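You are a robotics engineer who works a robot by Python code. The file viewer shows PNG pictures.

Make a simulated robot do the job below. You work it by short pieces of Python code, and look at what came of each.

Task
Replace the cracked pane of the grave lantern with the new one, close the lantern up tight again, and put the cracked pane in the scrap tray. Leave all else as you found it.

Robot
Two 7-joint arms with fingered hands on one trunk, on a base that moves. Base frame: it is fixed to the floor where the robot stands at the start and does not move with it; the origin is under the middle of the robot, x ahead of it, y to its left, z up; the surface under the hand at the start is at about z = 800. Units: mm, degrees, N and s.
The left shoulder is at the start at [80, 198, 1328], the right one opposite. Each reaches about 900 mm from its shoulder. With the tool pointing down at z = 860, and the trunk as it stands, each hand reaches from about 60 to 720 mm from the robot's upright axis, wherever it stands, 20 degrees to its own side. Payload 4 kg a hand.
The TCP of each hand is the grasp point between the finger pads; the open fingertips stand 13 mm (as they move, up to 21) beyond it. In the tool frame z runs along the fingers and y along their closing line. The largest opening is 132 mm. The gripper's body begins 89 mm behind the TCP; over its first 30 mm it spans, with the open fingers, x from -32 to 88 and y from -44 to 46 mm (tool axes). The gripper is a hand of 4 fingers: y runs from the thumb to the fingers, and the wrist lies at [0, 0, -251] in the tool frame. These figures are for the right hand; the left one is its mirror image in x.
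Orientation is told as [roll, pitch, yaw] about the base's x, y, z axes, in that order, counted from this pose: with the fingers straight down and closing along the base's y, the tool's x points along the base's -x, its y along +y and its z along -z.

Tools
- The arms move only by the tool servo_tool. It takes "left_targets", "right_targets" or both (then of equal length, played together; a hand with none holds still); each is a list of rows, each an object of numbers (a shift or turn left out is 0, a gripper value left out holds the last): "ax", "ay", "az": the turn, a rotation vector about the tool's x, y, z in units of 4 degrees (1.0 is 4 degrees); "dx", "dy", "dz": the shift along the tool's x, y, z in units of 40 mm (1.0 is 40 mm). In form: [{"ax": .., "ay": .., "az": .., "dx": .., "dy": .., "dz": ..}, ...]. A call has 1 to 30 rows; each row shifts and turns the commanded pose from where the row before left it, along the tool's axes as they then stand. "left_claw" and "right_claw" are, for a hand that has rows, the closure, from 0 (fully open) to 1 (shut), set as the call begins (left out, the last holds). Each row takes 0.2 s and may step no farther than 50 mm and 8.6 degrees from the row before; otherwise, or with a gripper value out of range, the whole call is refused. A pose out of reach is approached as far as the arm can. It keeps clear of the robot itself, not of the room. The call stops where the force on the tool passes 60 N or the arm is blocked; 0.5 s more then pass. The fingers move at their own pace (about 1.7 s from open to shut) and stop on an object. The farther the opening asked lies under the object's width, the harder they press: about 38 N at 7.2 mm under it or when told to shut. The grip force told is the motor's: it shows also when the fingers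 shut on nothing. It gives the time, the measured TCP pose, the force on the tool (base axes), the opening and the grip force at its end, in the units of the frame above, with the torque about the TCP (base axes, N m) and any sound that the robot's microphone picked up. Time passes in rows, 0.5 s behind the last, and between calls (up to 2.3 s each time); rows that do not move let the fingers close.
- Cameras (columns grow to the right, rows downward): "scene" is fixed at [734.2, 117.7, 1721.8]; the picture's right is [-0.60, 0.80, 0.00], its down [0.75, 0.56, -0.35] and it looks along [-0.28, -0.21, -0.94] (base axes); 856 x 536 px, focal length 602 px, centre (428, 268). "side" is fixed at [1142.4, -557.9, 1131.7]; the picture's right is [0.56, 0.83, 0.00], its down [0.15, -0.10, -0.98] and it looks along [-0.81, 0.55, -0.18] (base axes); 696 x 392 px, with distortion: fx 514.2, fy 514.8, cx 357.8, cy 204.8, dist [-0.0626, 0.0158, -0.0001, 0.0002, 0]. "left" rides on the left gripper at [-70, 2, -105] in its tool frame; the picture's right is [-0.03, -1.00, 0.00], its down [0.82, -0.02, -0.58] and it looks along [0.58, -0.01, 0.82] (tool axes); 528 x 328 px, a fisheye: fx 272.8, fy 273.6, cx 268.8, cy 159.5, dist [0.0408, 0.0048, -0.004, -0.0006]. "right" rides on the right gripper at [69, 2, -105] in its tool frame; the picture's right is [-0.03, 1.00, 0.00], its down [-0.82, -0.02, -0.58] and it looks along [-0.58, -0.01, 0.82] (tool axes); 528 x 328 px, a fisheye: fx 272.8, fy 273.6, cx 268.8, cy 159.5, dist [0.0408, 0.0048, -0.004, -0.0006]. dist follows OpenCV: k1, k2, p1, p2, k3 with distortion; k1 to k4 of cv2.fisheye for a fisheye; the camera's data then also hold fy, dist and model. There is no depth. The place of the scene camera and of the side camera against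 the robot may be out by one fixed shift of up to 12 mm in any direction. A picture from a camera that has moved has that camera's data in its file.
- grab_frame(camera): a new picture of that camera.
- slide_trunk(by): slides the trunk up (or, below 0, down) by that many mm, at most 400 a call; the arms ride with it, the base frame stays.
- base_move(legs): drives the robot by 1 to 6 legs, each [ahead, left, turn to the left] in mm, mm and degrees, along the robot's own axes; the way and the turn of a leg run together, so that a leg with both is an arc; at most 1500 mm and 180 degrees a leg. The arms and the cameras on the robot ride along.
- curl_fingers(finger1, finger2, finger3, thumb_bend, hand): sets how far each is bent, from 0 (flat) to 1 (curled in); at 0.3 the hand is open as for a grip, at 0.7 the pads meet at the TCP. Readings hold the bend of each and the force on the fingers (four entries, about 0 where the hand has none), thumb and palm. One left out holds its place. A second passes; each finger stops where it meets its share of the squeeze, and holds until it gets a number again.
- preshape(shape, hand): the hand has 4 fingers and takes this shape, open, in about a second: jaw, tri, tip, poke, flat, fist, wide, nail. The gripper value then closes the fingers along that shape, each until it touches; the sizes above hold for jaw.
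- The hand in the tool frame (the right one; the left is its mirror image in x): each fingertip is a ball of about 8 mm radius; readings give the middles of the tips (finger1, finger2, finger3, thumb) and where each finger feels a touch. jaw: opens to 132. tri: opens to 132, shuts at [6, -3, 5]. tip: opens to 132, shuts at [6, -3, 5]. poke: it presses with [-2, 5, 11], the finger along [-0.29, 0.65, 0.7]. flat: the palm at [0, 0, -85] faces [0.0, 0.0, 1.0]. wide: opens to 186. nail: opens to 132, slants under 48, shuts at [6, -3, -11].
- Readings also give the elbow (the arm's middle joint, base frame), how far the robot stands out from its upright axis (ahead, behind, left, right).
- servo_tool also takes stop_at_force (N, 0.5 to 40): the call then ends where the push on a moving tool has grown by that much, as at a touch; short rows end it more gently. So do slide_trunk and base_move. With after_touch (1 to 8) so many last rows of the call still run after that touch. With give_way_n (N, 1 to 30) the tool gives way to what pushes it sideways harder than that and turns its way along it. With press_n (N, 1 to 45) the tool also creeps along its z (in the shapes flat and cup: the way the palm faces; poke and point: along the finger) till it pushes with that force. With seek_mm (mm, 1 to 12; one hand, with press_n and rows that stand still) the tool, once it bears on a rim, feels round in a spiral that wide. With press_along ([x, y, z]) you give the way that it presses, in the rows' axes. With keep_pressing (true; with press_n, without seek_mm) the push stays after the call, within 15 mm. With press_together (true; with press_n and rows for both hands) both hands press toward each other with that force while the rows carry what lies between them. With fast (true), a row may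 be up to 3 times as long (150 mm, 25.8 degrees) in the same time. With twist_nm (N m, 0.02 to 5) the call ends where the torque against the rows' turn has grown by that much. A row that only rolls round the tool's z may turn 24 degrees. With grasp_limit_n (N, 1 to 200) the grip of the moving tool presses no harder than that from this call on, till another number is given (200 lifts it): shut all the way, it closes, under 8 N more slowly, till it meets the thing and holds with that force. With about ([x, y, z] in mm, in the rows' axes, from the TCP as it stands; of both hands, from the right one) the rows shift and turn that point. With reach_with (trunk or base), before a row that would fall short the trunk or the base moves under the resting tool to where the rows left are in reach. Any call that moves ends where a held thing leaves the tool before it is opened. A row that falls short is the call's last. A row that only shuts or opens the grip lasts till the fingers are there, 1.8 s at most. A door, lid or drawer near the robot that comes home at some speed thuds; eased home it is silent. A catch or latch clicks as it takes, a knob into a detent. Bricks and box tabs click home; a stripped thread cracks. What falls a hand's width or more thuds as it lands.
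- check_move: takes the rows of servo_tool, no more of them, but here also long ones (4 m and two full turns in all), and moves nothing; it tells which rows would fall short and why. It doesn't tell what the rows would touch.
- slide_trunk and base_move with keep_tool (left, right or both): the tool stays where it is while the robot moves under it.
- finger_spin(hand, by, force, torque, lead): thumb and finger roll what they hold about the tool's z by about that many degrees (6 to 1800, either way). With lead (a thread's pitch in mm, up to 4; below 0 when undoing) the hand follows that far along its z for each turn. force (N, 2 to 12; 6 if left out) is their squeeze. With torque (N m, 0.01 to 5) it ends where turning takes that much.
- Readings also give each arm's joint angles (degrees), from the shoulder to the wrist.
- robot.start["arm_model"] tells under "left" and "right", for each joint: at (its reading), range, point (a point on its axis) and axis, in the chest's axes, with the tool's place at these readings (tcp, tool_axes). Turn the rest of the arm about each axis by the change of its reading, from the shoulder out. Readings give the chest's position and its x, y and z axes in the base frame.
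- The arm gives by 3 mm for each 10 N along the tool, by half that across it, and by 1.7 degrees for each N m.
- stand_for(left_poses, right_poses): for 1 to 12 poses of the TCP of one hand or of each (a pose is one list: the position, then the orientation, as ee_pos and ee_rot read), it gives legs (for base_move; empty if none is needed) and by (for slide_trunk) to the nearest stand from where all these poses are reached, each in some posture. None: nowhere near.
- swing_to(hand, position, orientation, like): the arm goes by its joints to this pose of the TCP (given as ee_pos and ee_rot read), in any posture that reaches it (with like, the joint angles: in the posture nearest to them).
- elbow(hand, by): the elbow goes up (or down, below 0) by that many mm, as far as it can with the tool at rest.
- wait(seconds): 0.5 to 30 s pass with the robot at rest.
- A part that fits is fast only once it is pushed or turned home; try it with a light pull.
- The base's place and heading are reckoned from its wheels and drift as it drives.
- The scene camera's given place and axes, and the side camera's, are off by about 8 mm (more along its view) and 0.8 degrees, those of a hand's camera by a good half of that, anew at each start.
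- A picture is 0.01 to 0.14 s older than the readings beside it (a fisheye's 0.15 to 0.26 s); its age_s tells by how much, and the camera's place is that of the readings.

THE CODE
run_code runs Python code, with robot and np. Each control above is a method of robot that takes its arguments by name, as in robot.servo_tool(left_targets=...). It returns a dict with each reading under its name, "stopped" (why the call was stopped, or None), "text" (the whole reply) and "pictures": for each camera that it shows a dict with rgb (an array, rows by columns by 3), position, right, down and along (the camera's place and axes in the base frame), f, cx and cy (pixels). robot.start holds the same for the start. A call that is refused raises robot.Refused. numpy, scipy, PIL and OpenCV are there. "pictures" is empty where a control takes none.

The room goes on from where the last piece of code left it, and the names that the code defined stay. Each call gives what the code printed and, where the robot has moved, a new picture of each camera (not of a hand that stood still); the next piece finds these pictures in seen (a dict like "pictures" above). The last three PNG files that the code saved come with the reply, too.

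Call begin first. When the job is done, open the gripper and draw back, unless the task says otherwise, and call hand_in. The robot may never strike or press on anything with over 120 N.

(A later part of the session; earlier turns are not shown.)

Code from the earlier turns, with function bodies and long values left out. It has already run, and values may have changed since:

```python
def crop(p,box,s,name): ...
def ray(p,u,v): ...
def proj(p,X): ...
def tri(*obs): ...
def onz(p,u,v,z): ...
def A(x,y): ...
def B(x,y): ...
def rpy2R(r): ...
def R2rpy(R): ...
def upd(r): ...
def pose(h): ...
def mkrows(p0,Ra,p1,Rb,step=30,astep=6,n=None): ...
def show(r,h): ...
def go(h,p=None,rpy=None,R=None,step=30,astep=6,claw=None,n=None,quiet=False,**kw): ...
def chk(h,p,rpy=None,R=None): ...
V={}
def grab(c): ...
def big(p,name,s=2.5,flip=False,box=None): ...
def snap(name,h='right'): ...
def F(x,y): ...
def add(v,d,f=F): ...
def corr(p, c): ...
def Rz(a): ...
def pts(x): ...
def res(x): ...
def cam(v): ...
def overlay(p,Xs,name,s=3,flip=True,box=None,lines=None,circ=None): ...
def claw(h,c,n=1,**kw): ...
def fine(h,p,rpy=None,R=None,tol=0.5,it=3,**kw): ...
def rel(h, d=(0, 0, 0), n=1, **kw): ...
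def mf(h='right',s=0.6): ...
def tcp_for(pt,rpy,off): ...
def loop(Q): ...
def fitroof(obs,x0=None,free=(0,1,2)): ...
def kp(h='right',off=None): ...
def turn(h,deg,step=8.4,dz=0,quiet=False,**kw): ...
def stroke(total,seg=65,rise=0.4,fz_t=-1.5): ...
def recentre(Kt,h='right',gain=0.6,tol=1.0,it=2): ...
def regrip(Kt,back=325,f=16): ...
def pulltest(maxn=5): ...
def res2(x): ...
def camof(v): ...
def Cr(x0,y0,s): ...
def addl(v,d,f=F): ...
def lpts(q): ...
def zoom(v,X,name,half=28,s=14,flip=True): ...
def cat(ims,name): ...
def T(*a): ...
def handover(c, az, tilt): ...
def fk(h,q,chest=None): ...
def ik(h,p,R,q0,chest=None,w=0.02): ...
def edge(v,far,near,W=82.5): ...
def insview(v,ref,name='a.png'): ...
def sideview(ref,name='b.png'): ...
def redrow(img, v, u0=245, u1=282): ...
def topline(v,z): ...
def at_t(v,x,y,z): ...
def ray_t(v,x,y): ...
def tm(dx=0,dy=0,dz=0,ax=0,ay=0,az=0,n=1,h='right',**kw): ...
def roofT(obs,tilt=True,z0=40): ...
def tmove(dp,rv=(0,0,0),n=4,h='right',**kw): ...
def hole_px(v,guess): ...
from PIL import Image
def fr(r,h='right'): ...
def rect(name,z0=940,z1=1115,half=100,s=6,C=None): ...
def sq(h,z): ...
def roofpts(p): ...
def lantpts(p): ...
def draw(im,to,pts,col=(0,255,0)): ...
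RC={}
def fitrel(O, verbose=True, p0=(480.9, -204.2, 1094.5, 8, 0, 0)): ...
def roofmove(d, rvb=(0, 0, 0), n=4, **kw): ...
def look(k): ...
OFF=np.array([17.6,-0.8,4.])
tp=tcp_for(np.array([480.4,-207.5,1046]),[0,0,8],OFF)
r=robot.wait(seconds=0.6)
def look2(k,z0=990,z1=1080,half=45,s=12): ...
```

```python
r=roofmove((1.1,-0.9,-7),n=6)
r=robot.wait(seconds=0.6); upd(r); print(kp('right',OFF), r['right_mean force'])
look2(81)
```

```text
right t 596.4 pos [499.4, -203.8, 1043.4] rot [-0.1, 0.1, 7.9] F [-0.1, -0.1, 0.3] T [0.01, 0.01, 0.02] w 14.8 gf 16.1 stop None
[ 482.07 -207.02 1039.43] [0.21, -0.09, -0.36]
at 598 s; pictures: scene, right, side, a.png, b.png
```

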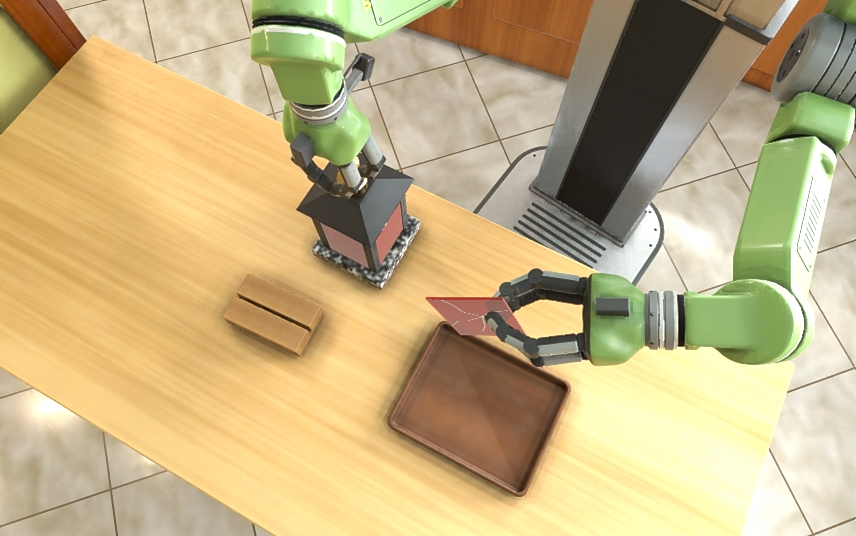

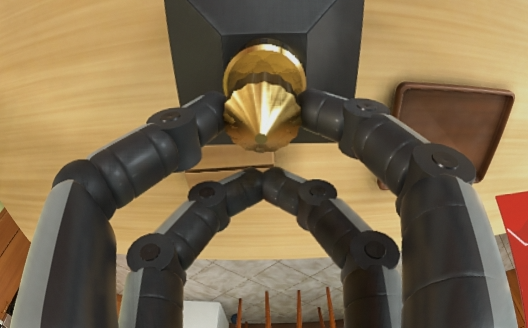

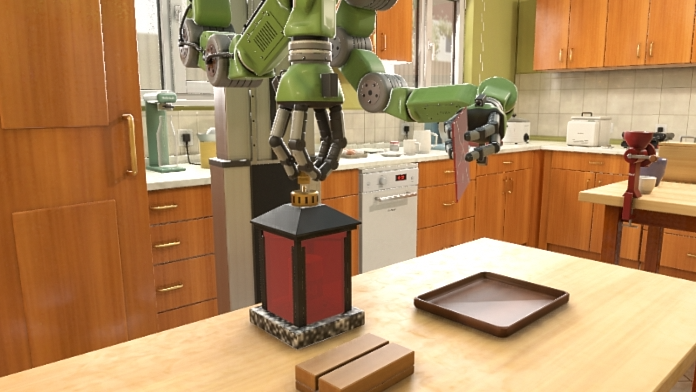

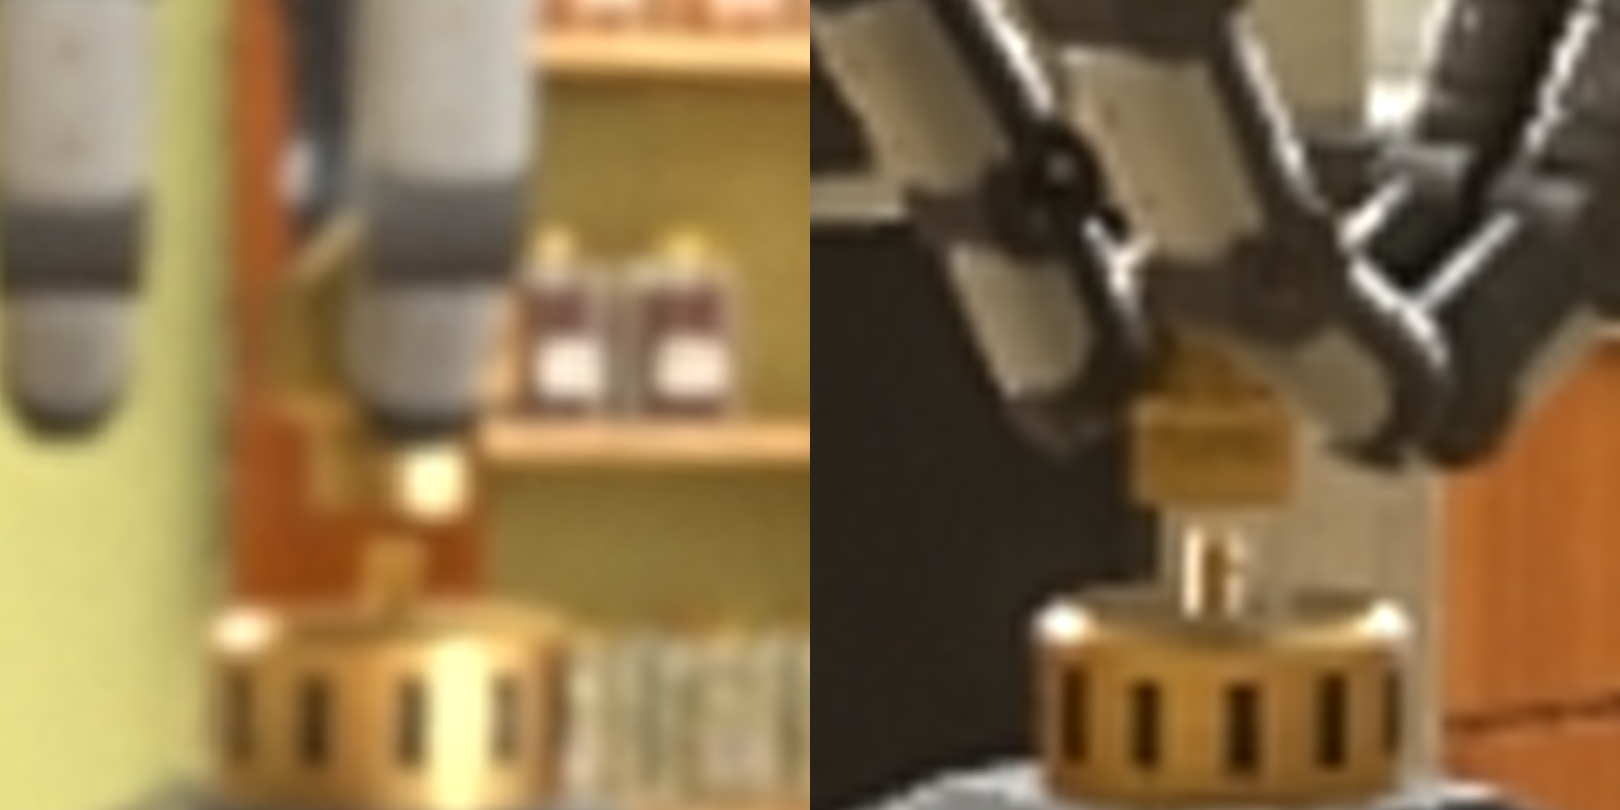

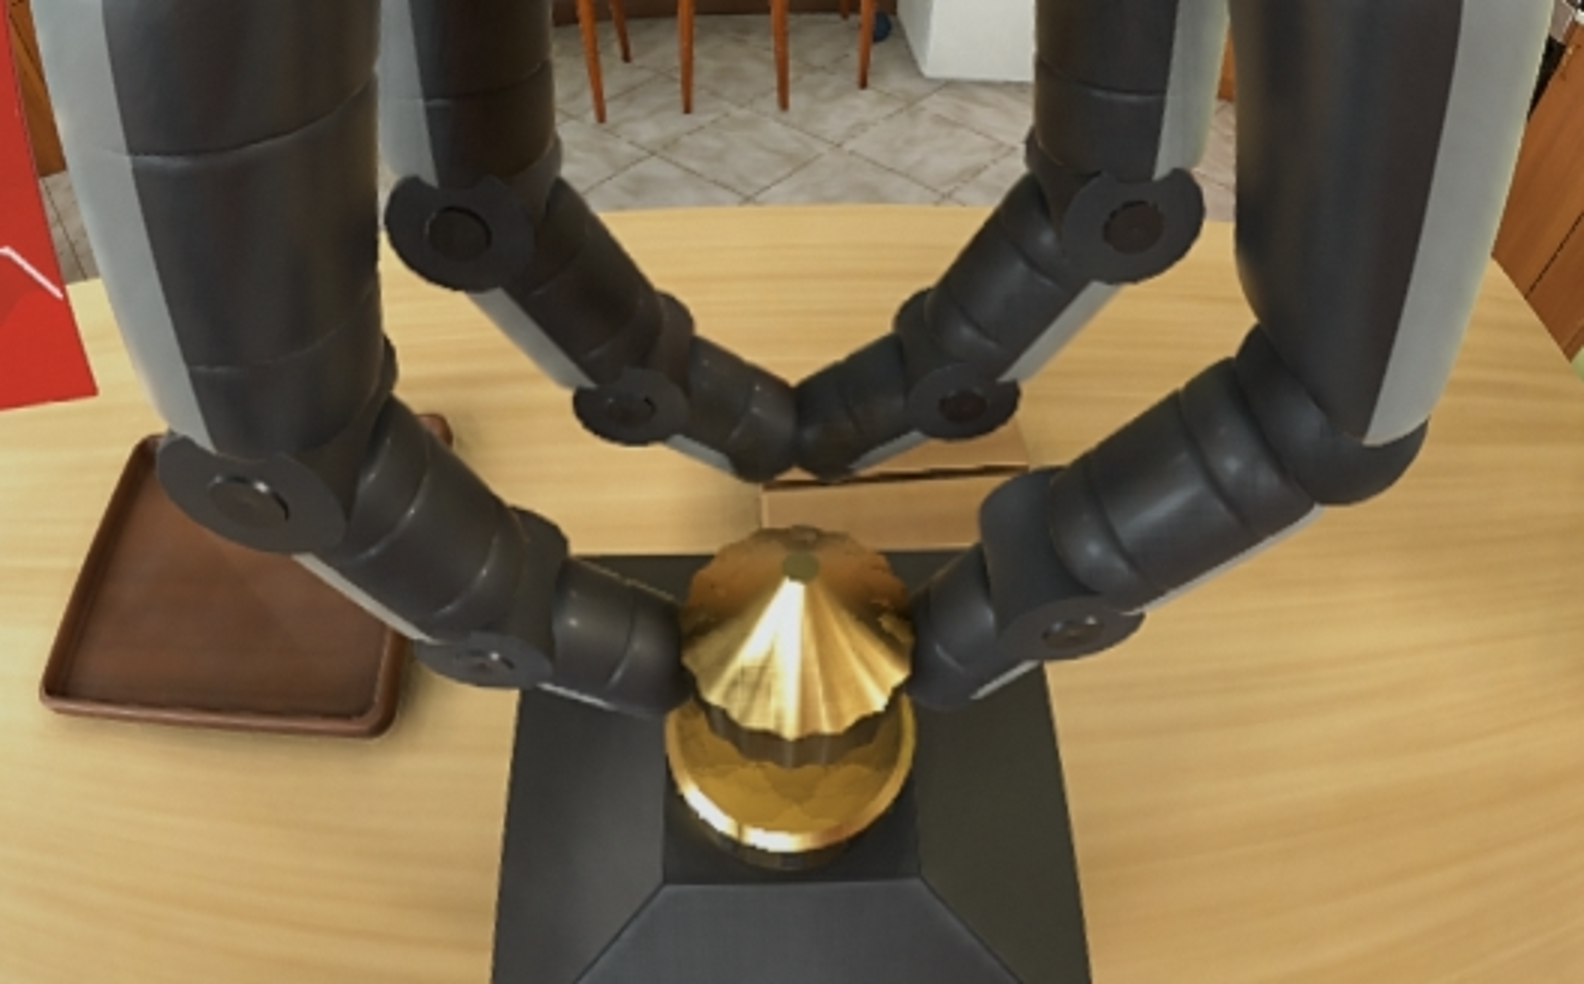

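```python
for i in range(7):
    r=roofmove((0,0,-1.8),n=2)
    r=robot.wait(seconds=0.6); upd(r); print(kp('right',OFF).round(1),r['right_mean force'],r['right_wrist_torque'],r['right_finger forces'], [l for l in r['text'].split('\n') if 'sound' in l or 'heard' in l])
    f=r['right_mean force']
    if f[2]>0.8 or np.hypot(f[0],f[1])>2.5: break
look2(82)
```

```text
right t 598.5 pos [498.6, -204.0, 1041.3] rot [-0.1, 0.0, 7.9] F [0.2, 0.2, -0.9] T [0.01, 0.0, 0.01] w 15.0 gf 16.2 stop None
[ 483.  -207.5 1036.8] [-0.26, -0.03, -0.69] [0.02, 0.0, 0.01] [14.7, 0.1, 0.0, 0.1, 14.6, 0.1] []
right t 599.7 pos [498.5, -204.1, 1040.2] rot [-0.1, 0.1, 7.9] F [-0.4, 0.1, -0.1] T [-0.01, -0.03, 0.01] w 15.0 gf 16.1 stop None
[ 481.2 -207.3 1036.3] [0.23, -0.04, -0.66] [-0.02, -0.03, 0.0] [14.5, 0.0, 0.0, 0.1, 14.7, 0.1] []
right t 600.9 pos [498.9, -203.4, 1037.1] rot [-0.1, 0.1, 7.9] F [0.4, -0.2, 0.1] T [0.01, 0.03, -0.05] w 15.0 gf 16.1 stop None
[ 481.6 -206.6 1033.2] [0.11, 0.03, -0.82] [0.01, 0.03, 0.0] [14.6, 0.0, 0.0, 0.0, 14.8, 0.0] []
right t 602.1 pos [499.0, -204.6, 1035.6] rot [-0.1, 0.1, 7.9] F [-0.2, -1.1, -1.4] T [0.0, -0.01, 0.04] w 15.0 gf 16.0 stop None
[ 481.6 -207.8 1031.6] [0.42, -0.45, -0.26] [-0.01, 0.02, 0.0] [14.5, 0.1, 0.0, 0.0, 14.9, 0.0] []
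right t 603.2 pos [498.6, -204.7, 1035.3] rot [-0.1, 0.0, 7.9] F [0.5, -0.8, 1.6] T [-0.02, 0.01, 0.0] w 15.0 gf 16.5 stop None
[ 481.2 -207.8 1031.3] [1.6, -1.42, 1.69] [0.01, 0.01, 0.02] [14.5, 0.0, 0.1, 0.1, 15.8, 0.0] []
at 605 s; pictures: scene, right, side, a.png, b.png
```

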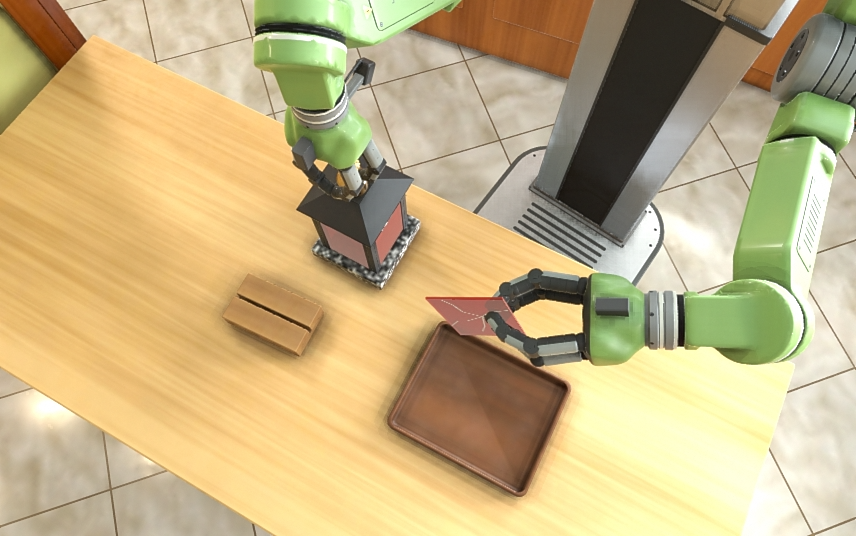

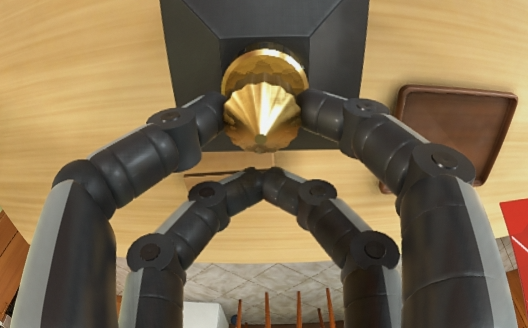

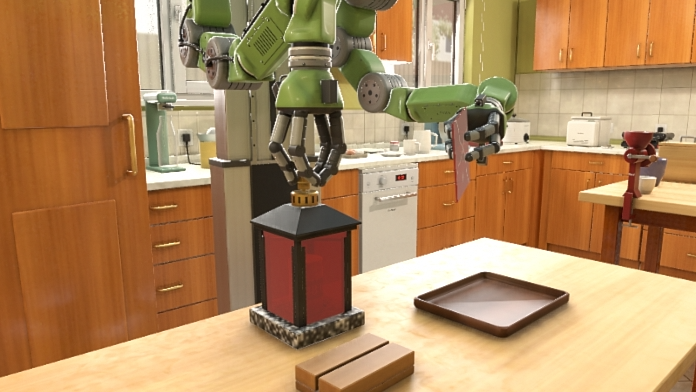

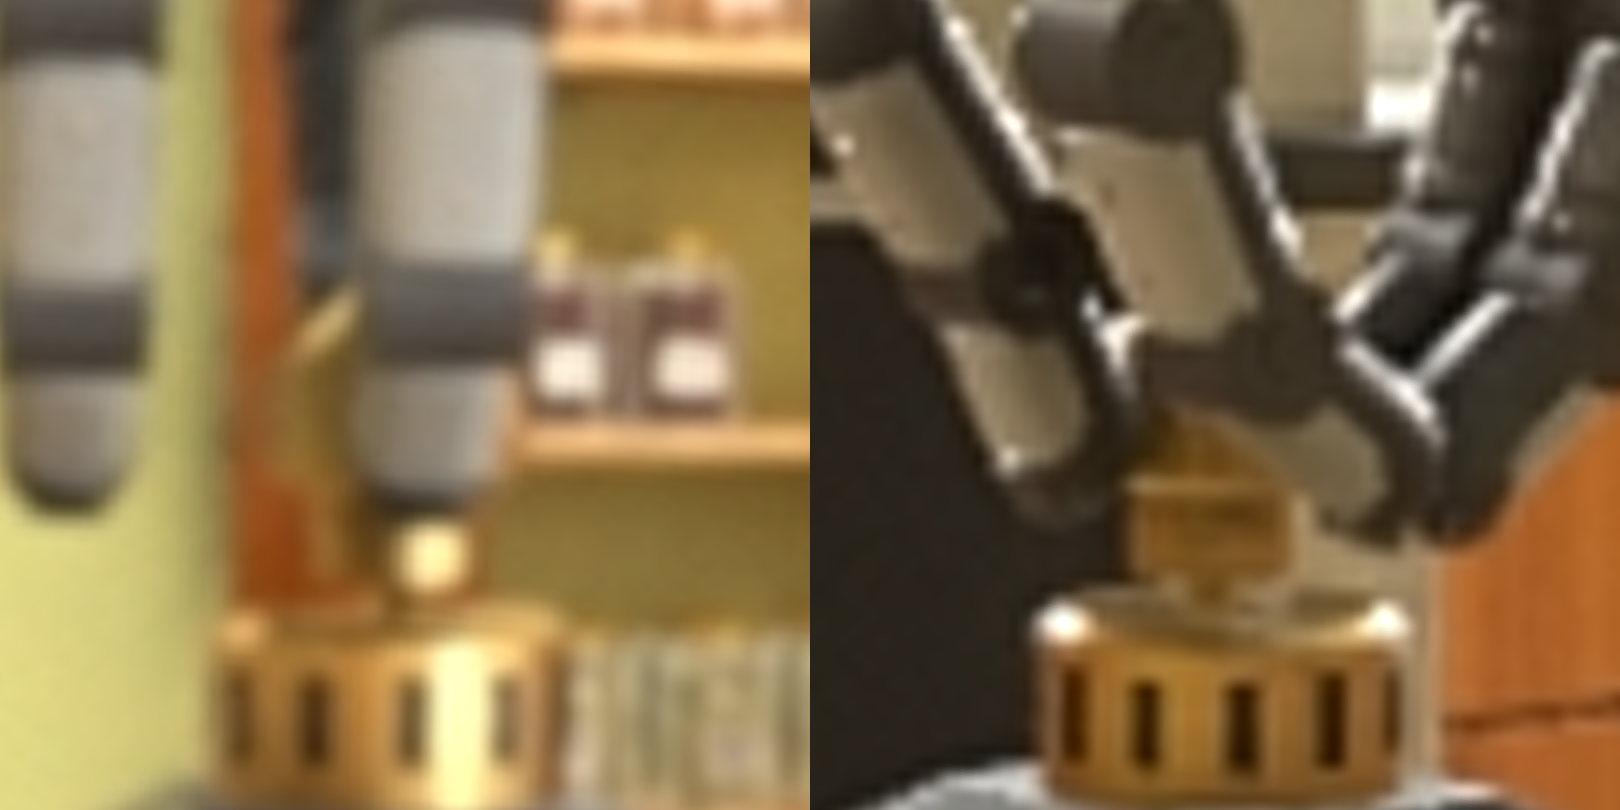

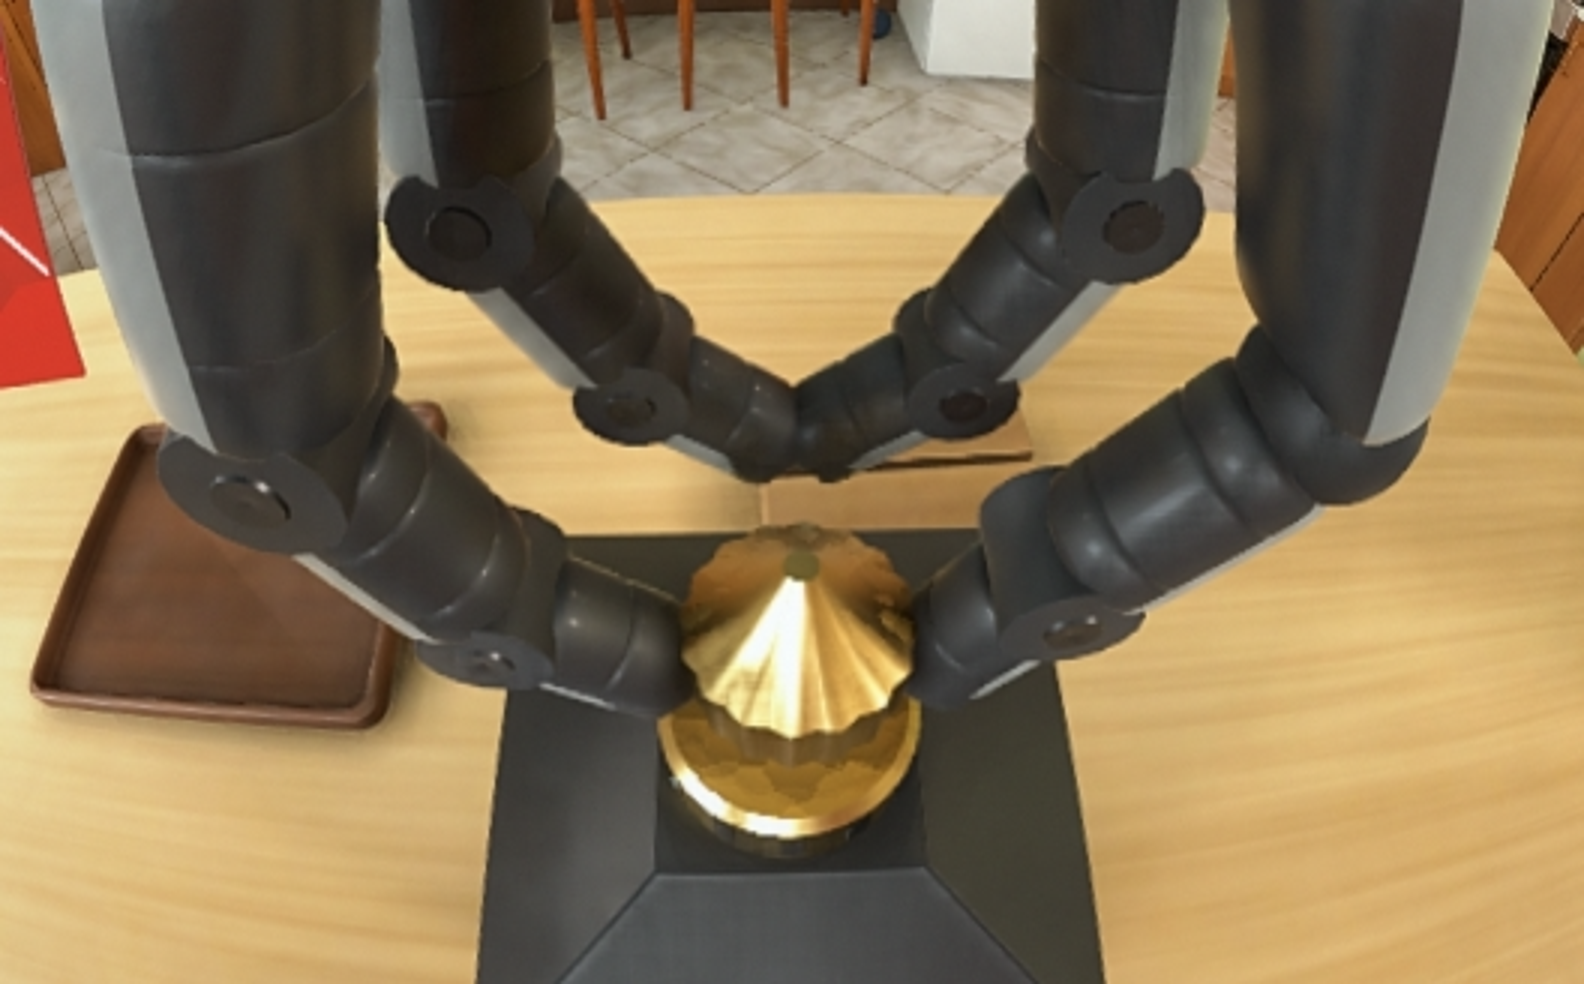

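```python
AB=[18.0,-0.8,4]
def rd(s=0.6,quiet=False):
    r=robot.wait(seconds=s); upd(r)
    extra=[l for l in r['text'].split('\n') if any(w in l.lower() for w in ['sound','heard','click','crack','thud'])]
    if not quiet: print('  kp',kp('right',np.array(AB)).round(1),'yaw',r['right_ee_rot'],'J7',r['right_joint angles'][6],'mF',r['right_mean force'],'T',r['right_wrist_torque'],'ff',r['right_finger forces'],extra)
    return r
def stroke(deg,tw=0.15,fz=1.5,step=7.5):
    r=turn('right',deg,step=step,dz=1.25*deg/360,about=AB,twist_nm=tw)
    extra=[l for l in r['text'].split('\n') if any(w in l.lower() for w in ['sound','heard','click','crack','thud'])]
    if extra: print(extra)
    st=r['stopped']
    r=rd()
    f=np.array(r['right_mean force'])
    d=np.array([0.22*f[0],0.22*f[1],0.3*(f[2]-fz)])
    if np.hypot(f[0],f[1])>1.5 or abs(f[2]-fz)>1.8:
        d=np.clip(d,-1,1)
        p,R=pose('right'); dt=R.T@d
        r=robot.servo_tool(right_targets=[dict(dx=dt[0]/40,dy=dt[1]/40,dz=dt[2]/40)]); upd(r); print('  corr',d.round(2)); rd()
    return st
for i in range(3):
    st=stroke(43)
    if st: break
look2(83)
```

```text
right t 606.4 pos [495.8, -216.7, 1034.0] rot [-0.1, 0.3, -35.2] F [-2.6, 0.0, 3.5] T [0.04, 0.04, 0.03] w 15.0 gf 16.3 stop None
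  kp [ 480.6 -206.9 1030.2] yaw [-0.2, 0.4, -35.0] J7 60.1 mF [-0.35, -0.78, 2.39] T [0.01, 0.0, 0.01] ff [15.0, 0.0, 0.0, 0.1, 16.0, 0.0] []
right t 608.5 pos [486.0, -224.6, 1034.8] rot [-0.2, 0.0, -78.1] F [-2.0, -0.7, 2.4] T [0.02, -0.03, 0.04] w 15.0 gf 15.6 stop None
  kp [ 481.5 -206.3 1031.2] yaw [-0.2, -0.1, -78.0] J7 100.1 mF [-0.59, -0.09, -2.49] T [-0.06, -0.08, 0.02] ff [14.8, 0.0, 0.0, 0.0, 14.2, 0.0] []
  corr [-0.13 -0.02 -1.  ]
  kp [ 481.5 -206.3 1031.1] yaw [-0.1, -0.1, -78.0] J7 100.2 mF [0.48, -0.23, -2.52] T [0.0, -0.07, 0.03] ff [15.0, 0.1, 0.0, 0.1, 14.7, 0.0] []
right t 612.6 pos [470.8, -222.0, 1034.0] rot [0.2, -0.2, -121.0] F [-1.9, -1.2, 3.1] T [0.03, -0.03, 0.03] w 14.5 gf 15.7 stop None
  kp [ 479.4 -206.2 1029.9] yaw [0.2, -0.1, -121.0] J7 141.7 mF [-1.1, -1.37, 3.59] T [0.07, -0.07, 0.0] ff [15.8, 0.1, 0.0, 0.0, 16.0, 0.0] []
  corr [-0.24 -0.3   0.63]
  kp [ 479.4 -206.4 1029.9] yaw [0.1, -0.2, -120.9] J7 141.4 mF [-1.02, 0.36, 2.49] T [0.03, -0.04, 0.01] ff [15.3, 0.0, 0.0, 0.1, 16.6, 0.0] []
at 616 s; pictures: scene, right, side, a.png, b.png
```

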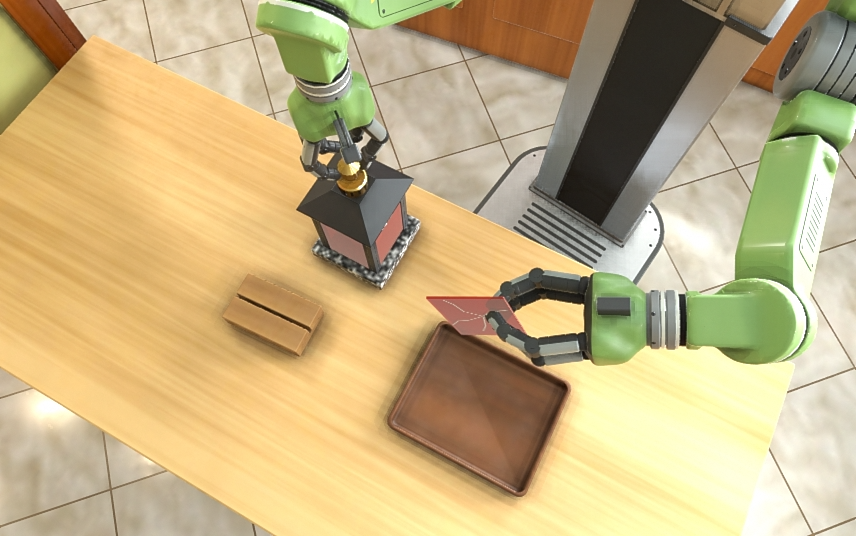

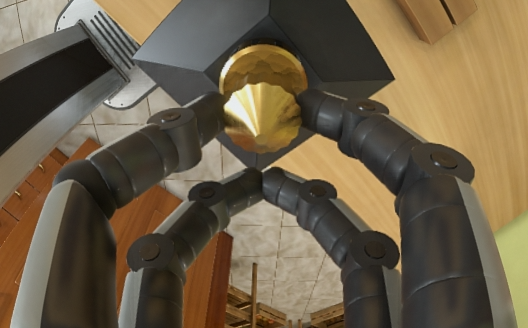

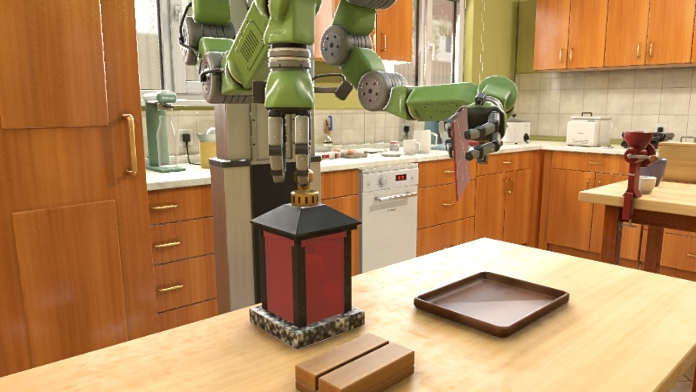

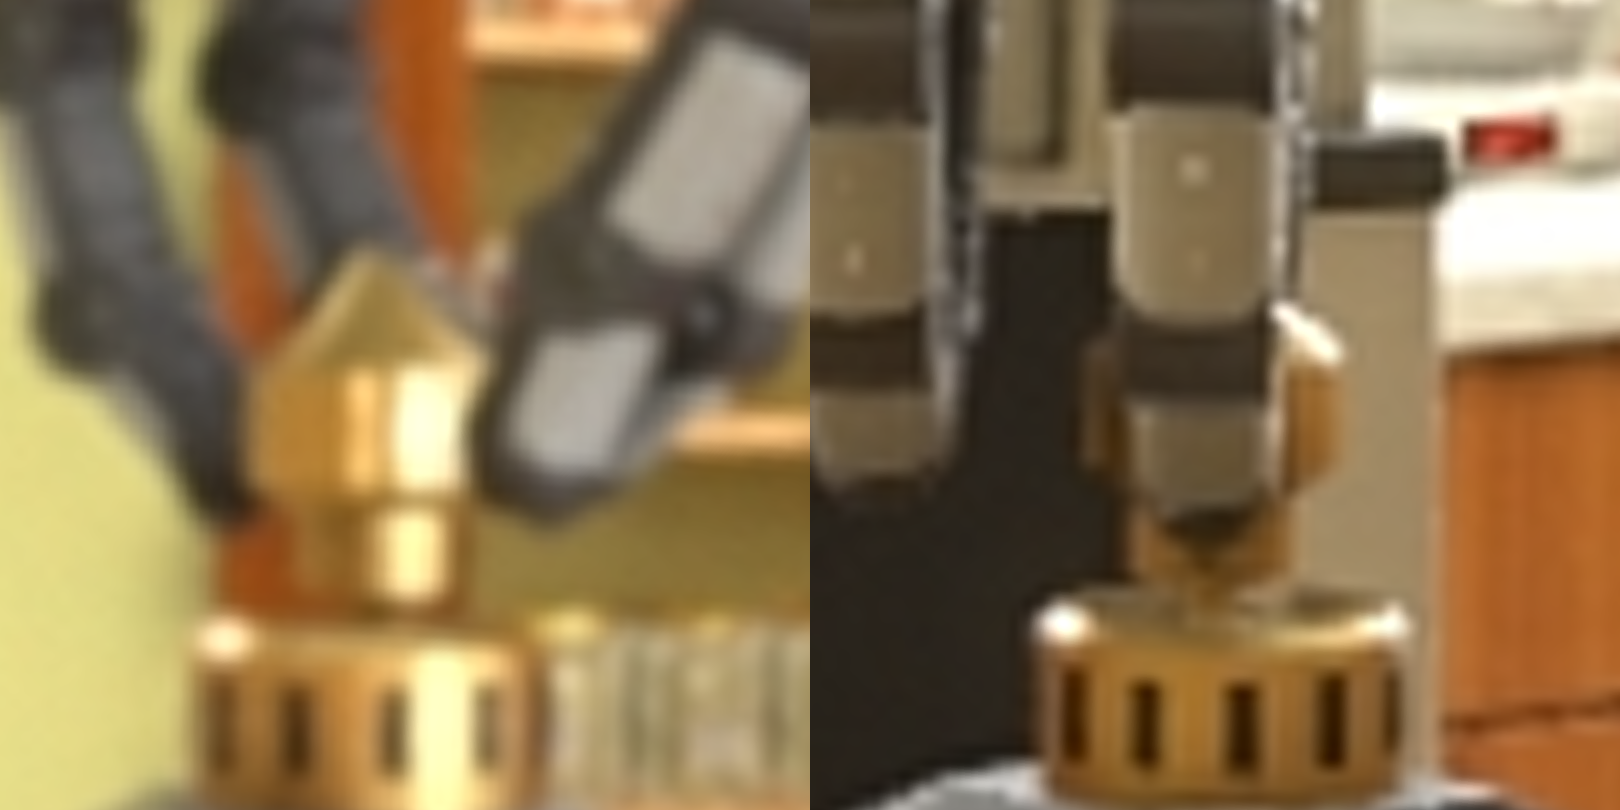

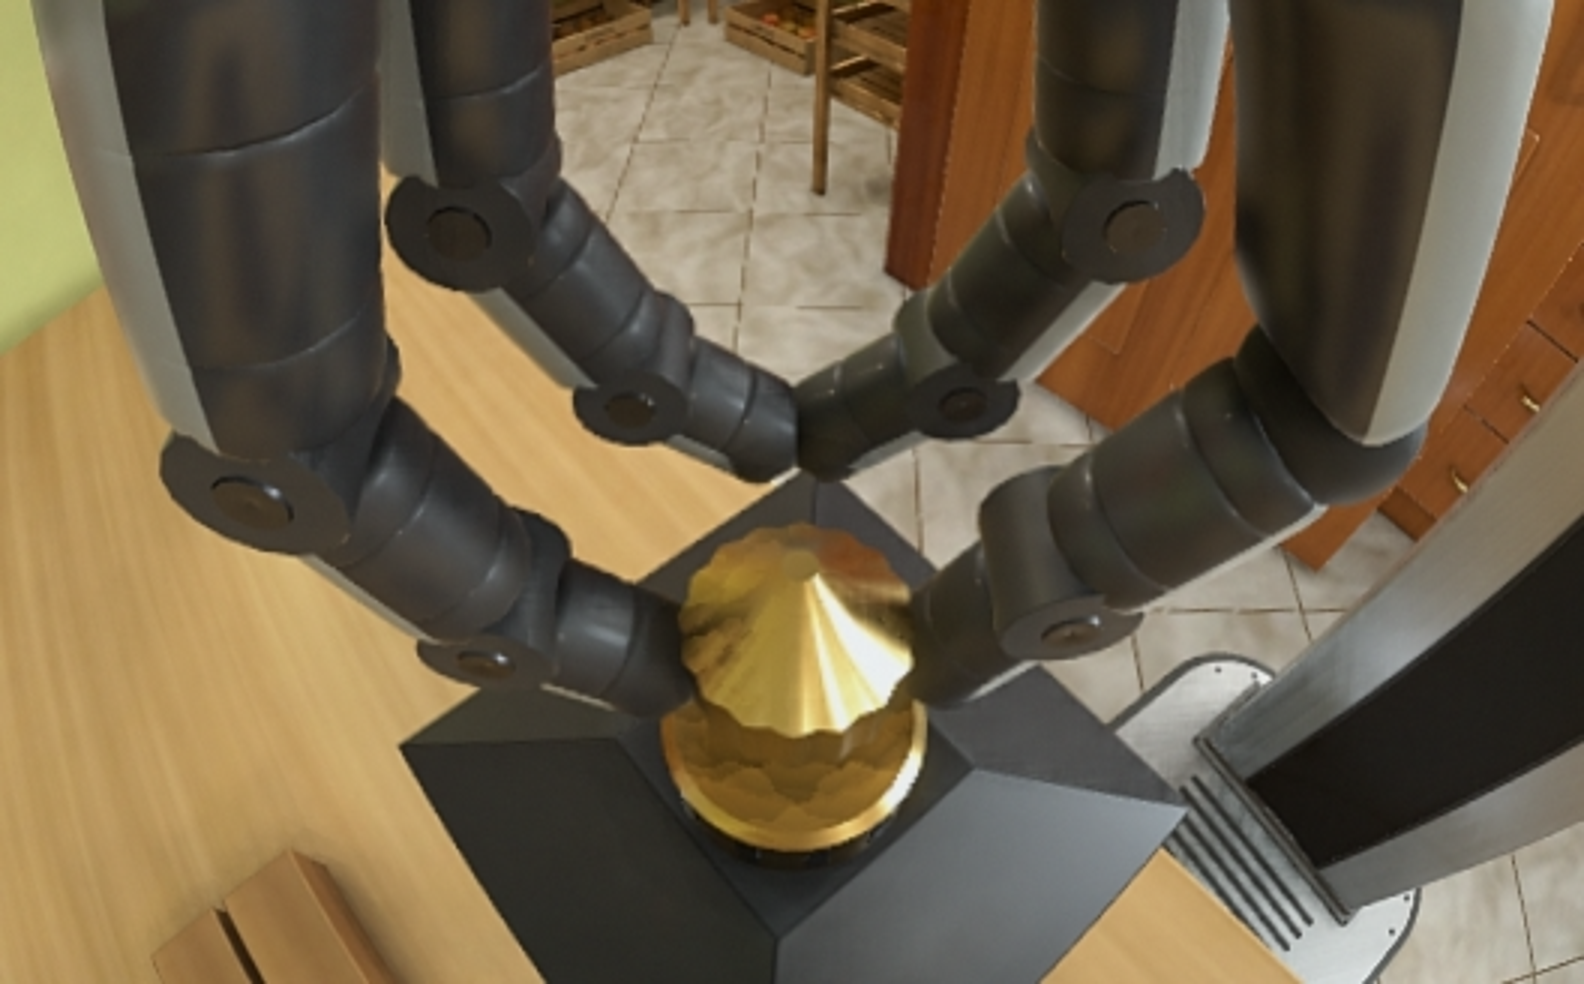

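```python
TOT=129.0
KXY=np.array([480.6,-206.8]); KZ0=1031.0
def regrip2(back):
    global TOT
    r=robot.servo_tool(right_targets=[{}]*2,right_claw=0.66); upd(r)
    left=back
    while left>1:
        d=min(left,160); r=turn('right',-d,step=8.4,about=AB,quiet=True); left-=d
    Kt=np.r_[KXY,KZ0-1.25*TOT/360]
    for i in range(2):
        r=robot.wait(seconds=0.5); upd(r)
        e=Kt-kp('right',np.array(AB))
        if np.linalg.norm(e)<1.0: break
        p,R=pose('right'); dt=R.T@(e*0.7)
        r=robot.servo_tool(right_targets=[dict(dx=dt[0]/80,dy=dt[1]/80,dz=dt[2]/80)]*2); upd(r)
    print('before grip',kp('right',np.array(AB)).round(1),r['right_ee_rot'],r['right_joint angles'])
regrip2(305)
snap('r84','right'); big(V['r84'],'/tmp/a.png',3,True)
```

```text
before grip [ 480.9 -206.4 1031.7] [0.1, -0.2, -175.8] [1.6, -29.4, 90.5, 48.3, 124.9, 141.3, -150.7]
at 629 s; pictures: scene, right, left, side, a.png
```

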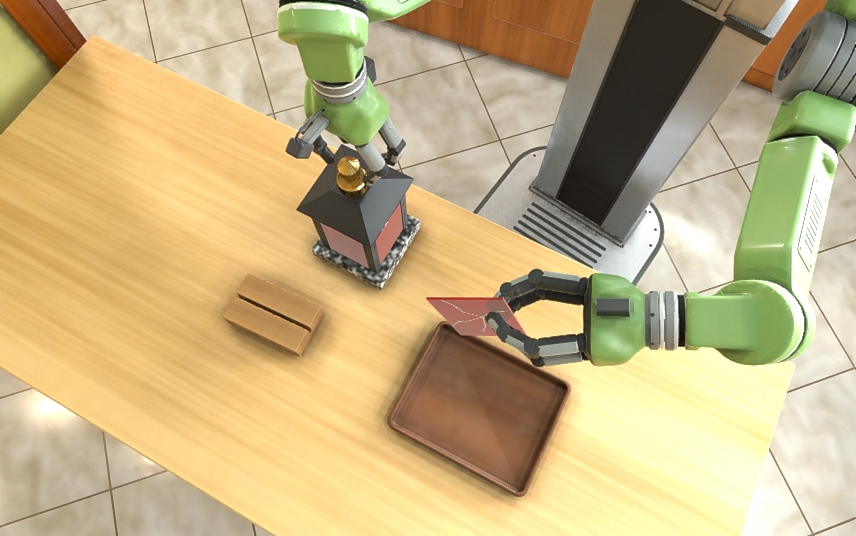

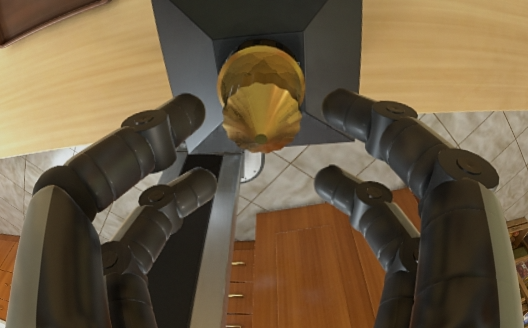

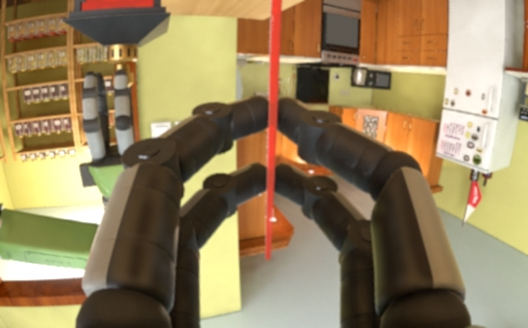

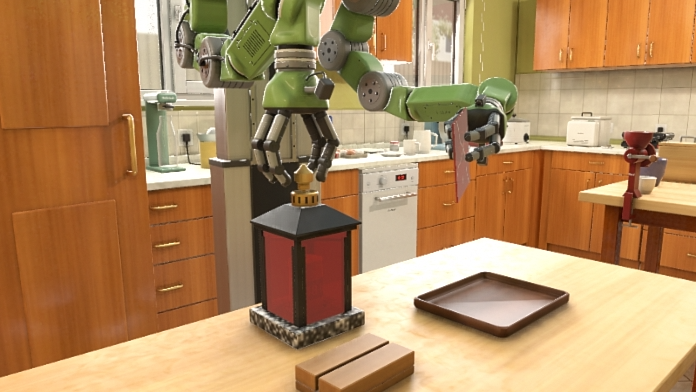

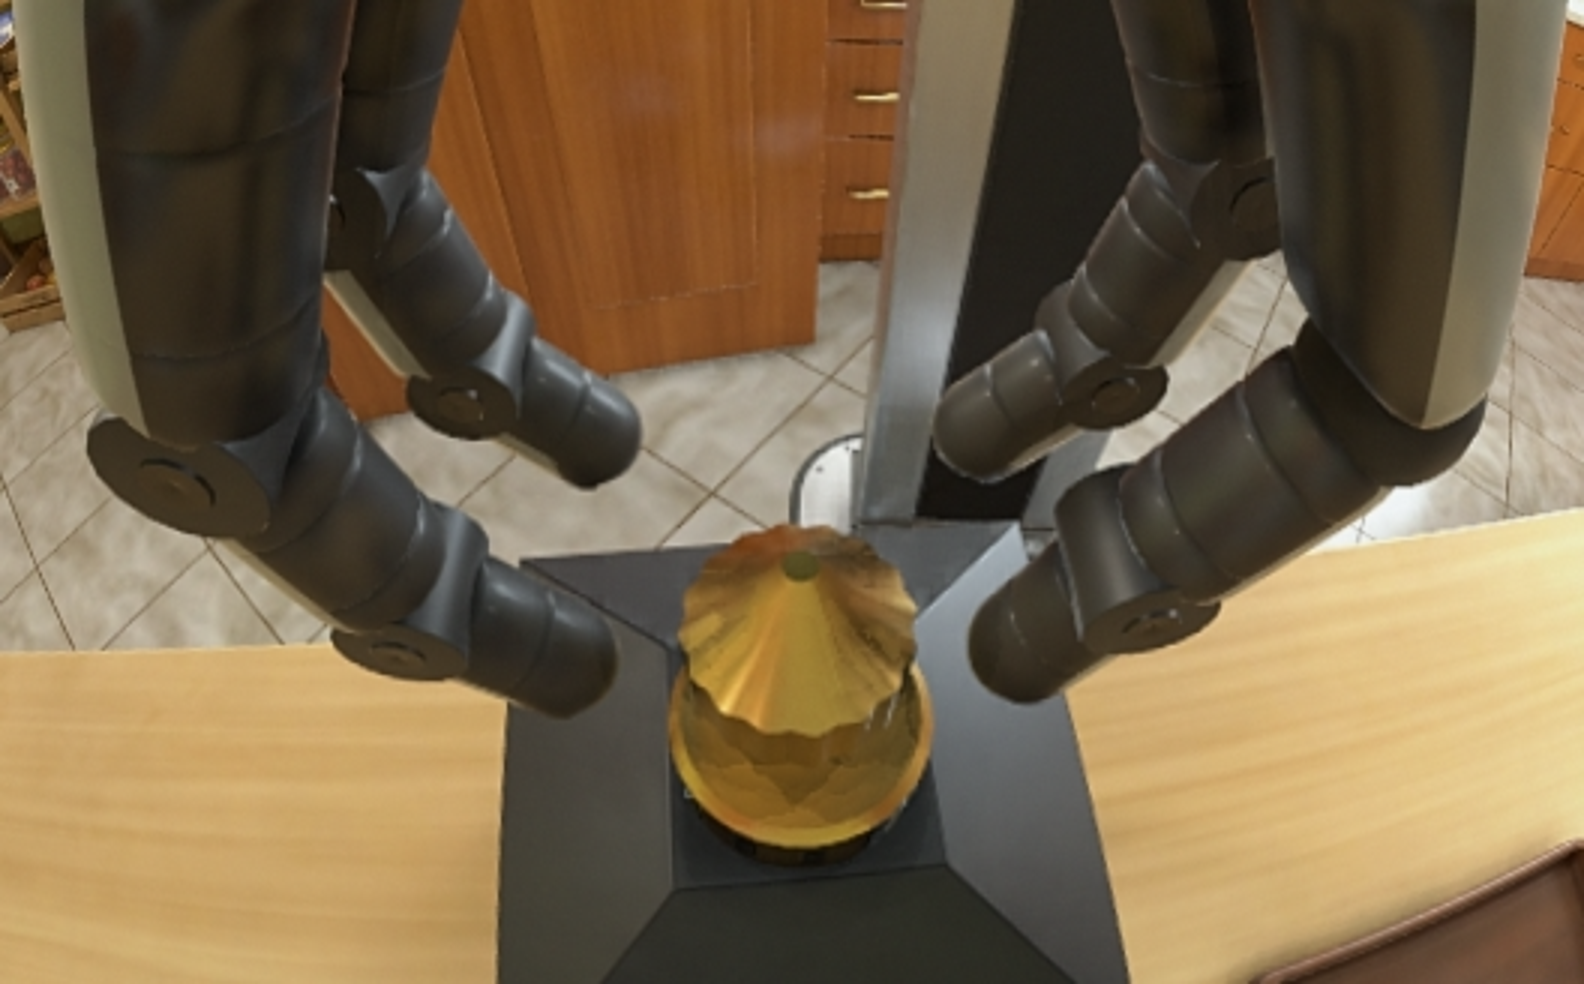

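```python
def grip2(f=16):
    r=robot.servo_tool(right_targets=[{}]*4,right_claw=1.0,grasp_limit_n=f); upd(r); return rd()
def run_stroke(total=305,parts=4,tw=0.15):
    global TOT
    for i in range(parts):
        y0=R2rpy(pose('right')[1])[2]
        st=stroke(total/parts,tw=tw,fz=1.0)
        y1=R2rpy(pose('right')[1])[2]
        TOT+=(y0-y1+20)%360-20
        if st: print('STOP',st,TOT); return st
    print('TOT',TOT)
grip2()
st=run_stroke()
look2(85)
```

```text
kp [ 480.9 -207.3 1030.1] yaw [0.1, -0.2, -175.8] J7 -150.7 mF [0.34, -1.21, -0.23] T [0.01, 0.0, -0.03] ff [14.0, 0.1, 0.1, 0.0, 12.7, 0.1] []
right t 634.9 pos [475.0, -190.5, 1034.3] rot [0.3, 0.1, 107.4] F [-4.4, -1.7, 1.3] T [-0.02, -0.02, -0.05] w 17.0 gf 15.8 stop None
  kp [ 481.  -207.5 1030.4] yaw [0.3, 0.1, 107.4] J7 -78.2 mF [-2.73, -1.97, 1.46] T [0.01, 0.03, -0.01] ff [16.4, 0.0, 0.0, 0.0, 13.1, 0.1] []
  corr [-0.6  -0.43  0.14]
  kp [ 480.8 -207.5 1030.4] yaw [0.3, 0.2, 107.7] J7 -78.6 mF [-0.67, -1.51, 1.42] T [-0.03, 0.02, 0.01] ff [15.4, 0.0, 0.0, 0.0, 14.2, 0.0] []
right t 639.0 pos [496.5, -197.1, 1034.2] rot [0.1, 0.1, 31.4] F [0.5, 1.3, 0.9] T [0.05, 0.0, 0.01] w 16.7 gf 16.6 stop None
  kp [ 481.5 -207.1 1030.2] yaw [0.2, 0.1, 31.5] J7 -4.5 mF [0.94, 1.5, -0.11] T [0.03, 0.0, 0.03] ff [14.7, 0.1, 0.0, 0.0, 14.4, 0.0] []
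  corr [ 0.21  0.33 -0.33]
  kp [ 481.6 -206.9 1030.2] yaw [0.0, 0.0, 31.6] J7 -4.5 mF [0.9, 0.18, 0.12] T [0.04, 0.02, 0.04] ff [14.3, 0.0, 0.1, 0.0, 14.9, 0.0] []
right t 643.4 pos [494.5, -218.7, 1034.4] rot [-0.1, 0.2, -44.9] F [2.7, -1.8, -0.1] T [-0.05, -0.05, 0.01] w 17.0 gf 15.5 stop None
  kp [ 480.8 -207.2 1030.2] yaw [-0.1, 0.1, -44.8] J7 68.6 mF [1.76, -0.27, -2.71] T [-0.1, -0.14, -0.03] ff [14.3, 0.0, 0.0, 0.1, 13.3, 0.1] []
  corr [ 0.39 -0.06 -1.  ]
  kp [ 480.8 -207.2 1030.3] yaw [-0.2, 0.0, -44.7] J7 68.6 mF [0.9, -0.13, -5.17] T [-0.1, -0.12, 0.01] ff [14.0, 0.1, 0.1, 0.0, 13.3, 0.0] []
right t 648.2 pos [472.8, -224.4, 1033.8] rot [0.4, -0.2, -120.9] F [0.3, -0.5, 0.9] T [0.0, 0.0, 0.05] w 16.5 gf 15.7 stop None
  kp [ 481.4 -208.6 1029.7] yaw [0.3, -0.1, -121.0] J7 141.9 mF [0.56, -0.35, 1.12] T [0.0, -0.05, 0.04] ff [15.0, 0.1, 0.0, 0.0, 14.4, 0.1] []
TOT 434.20000000000005
at 650 s; pictures: scene, right, side, a.png, b.png
```

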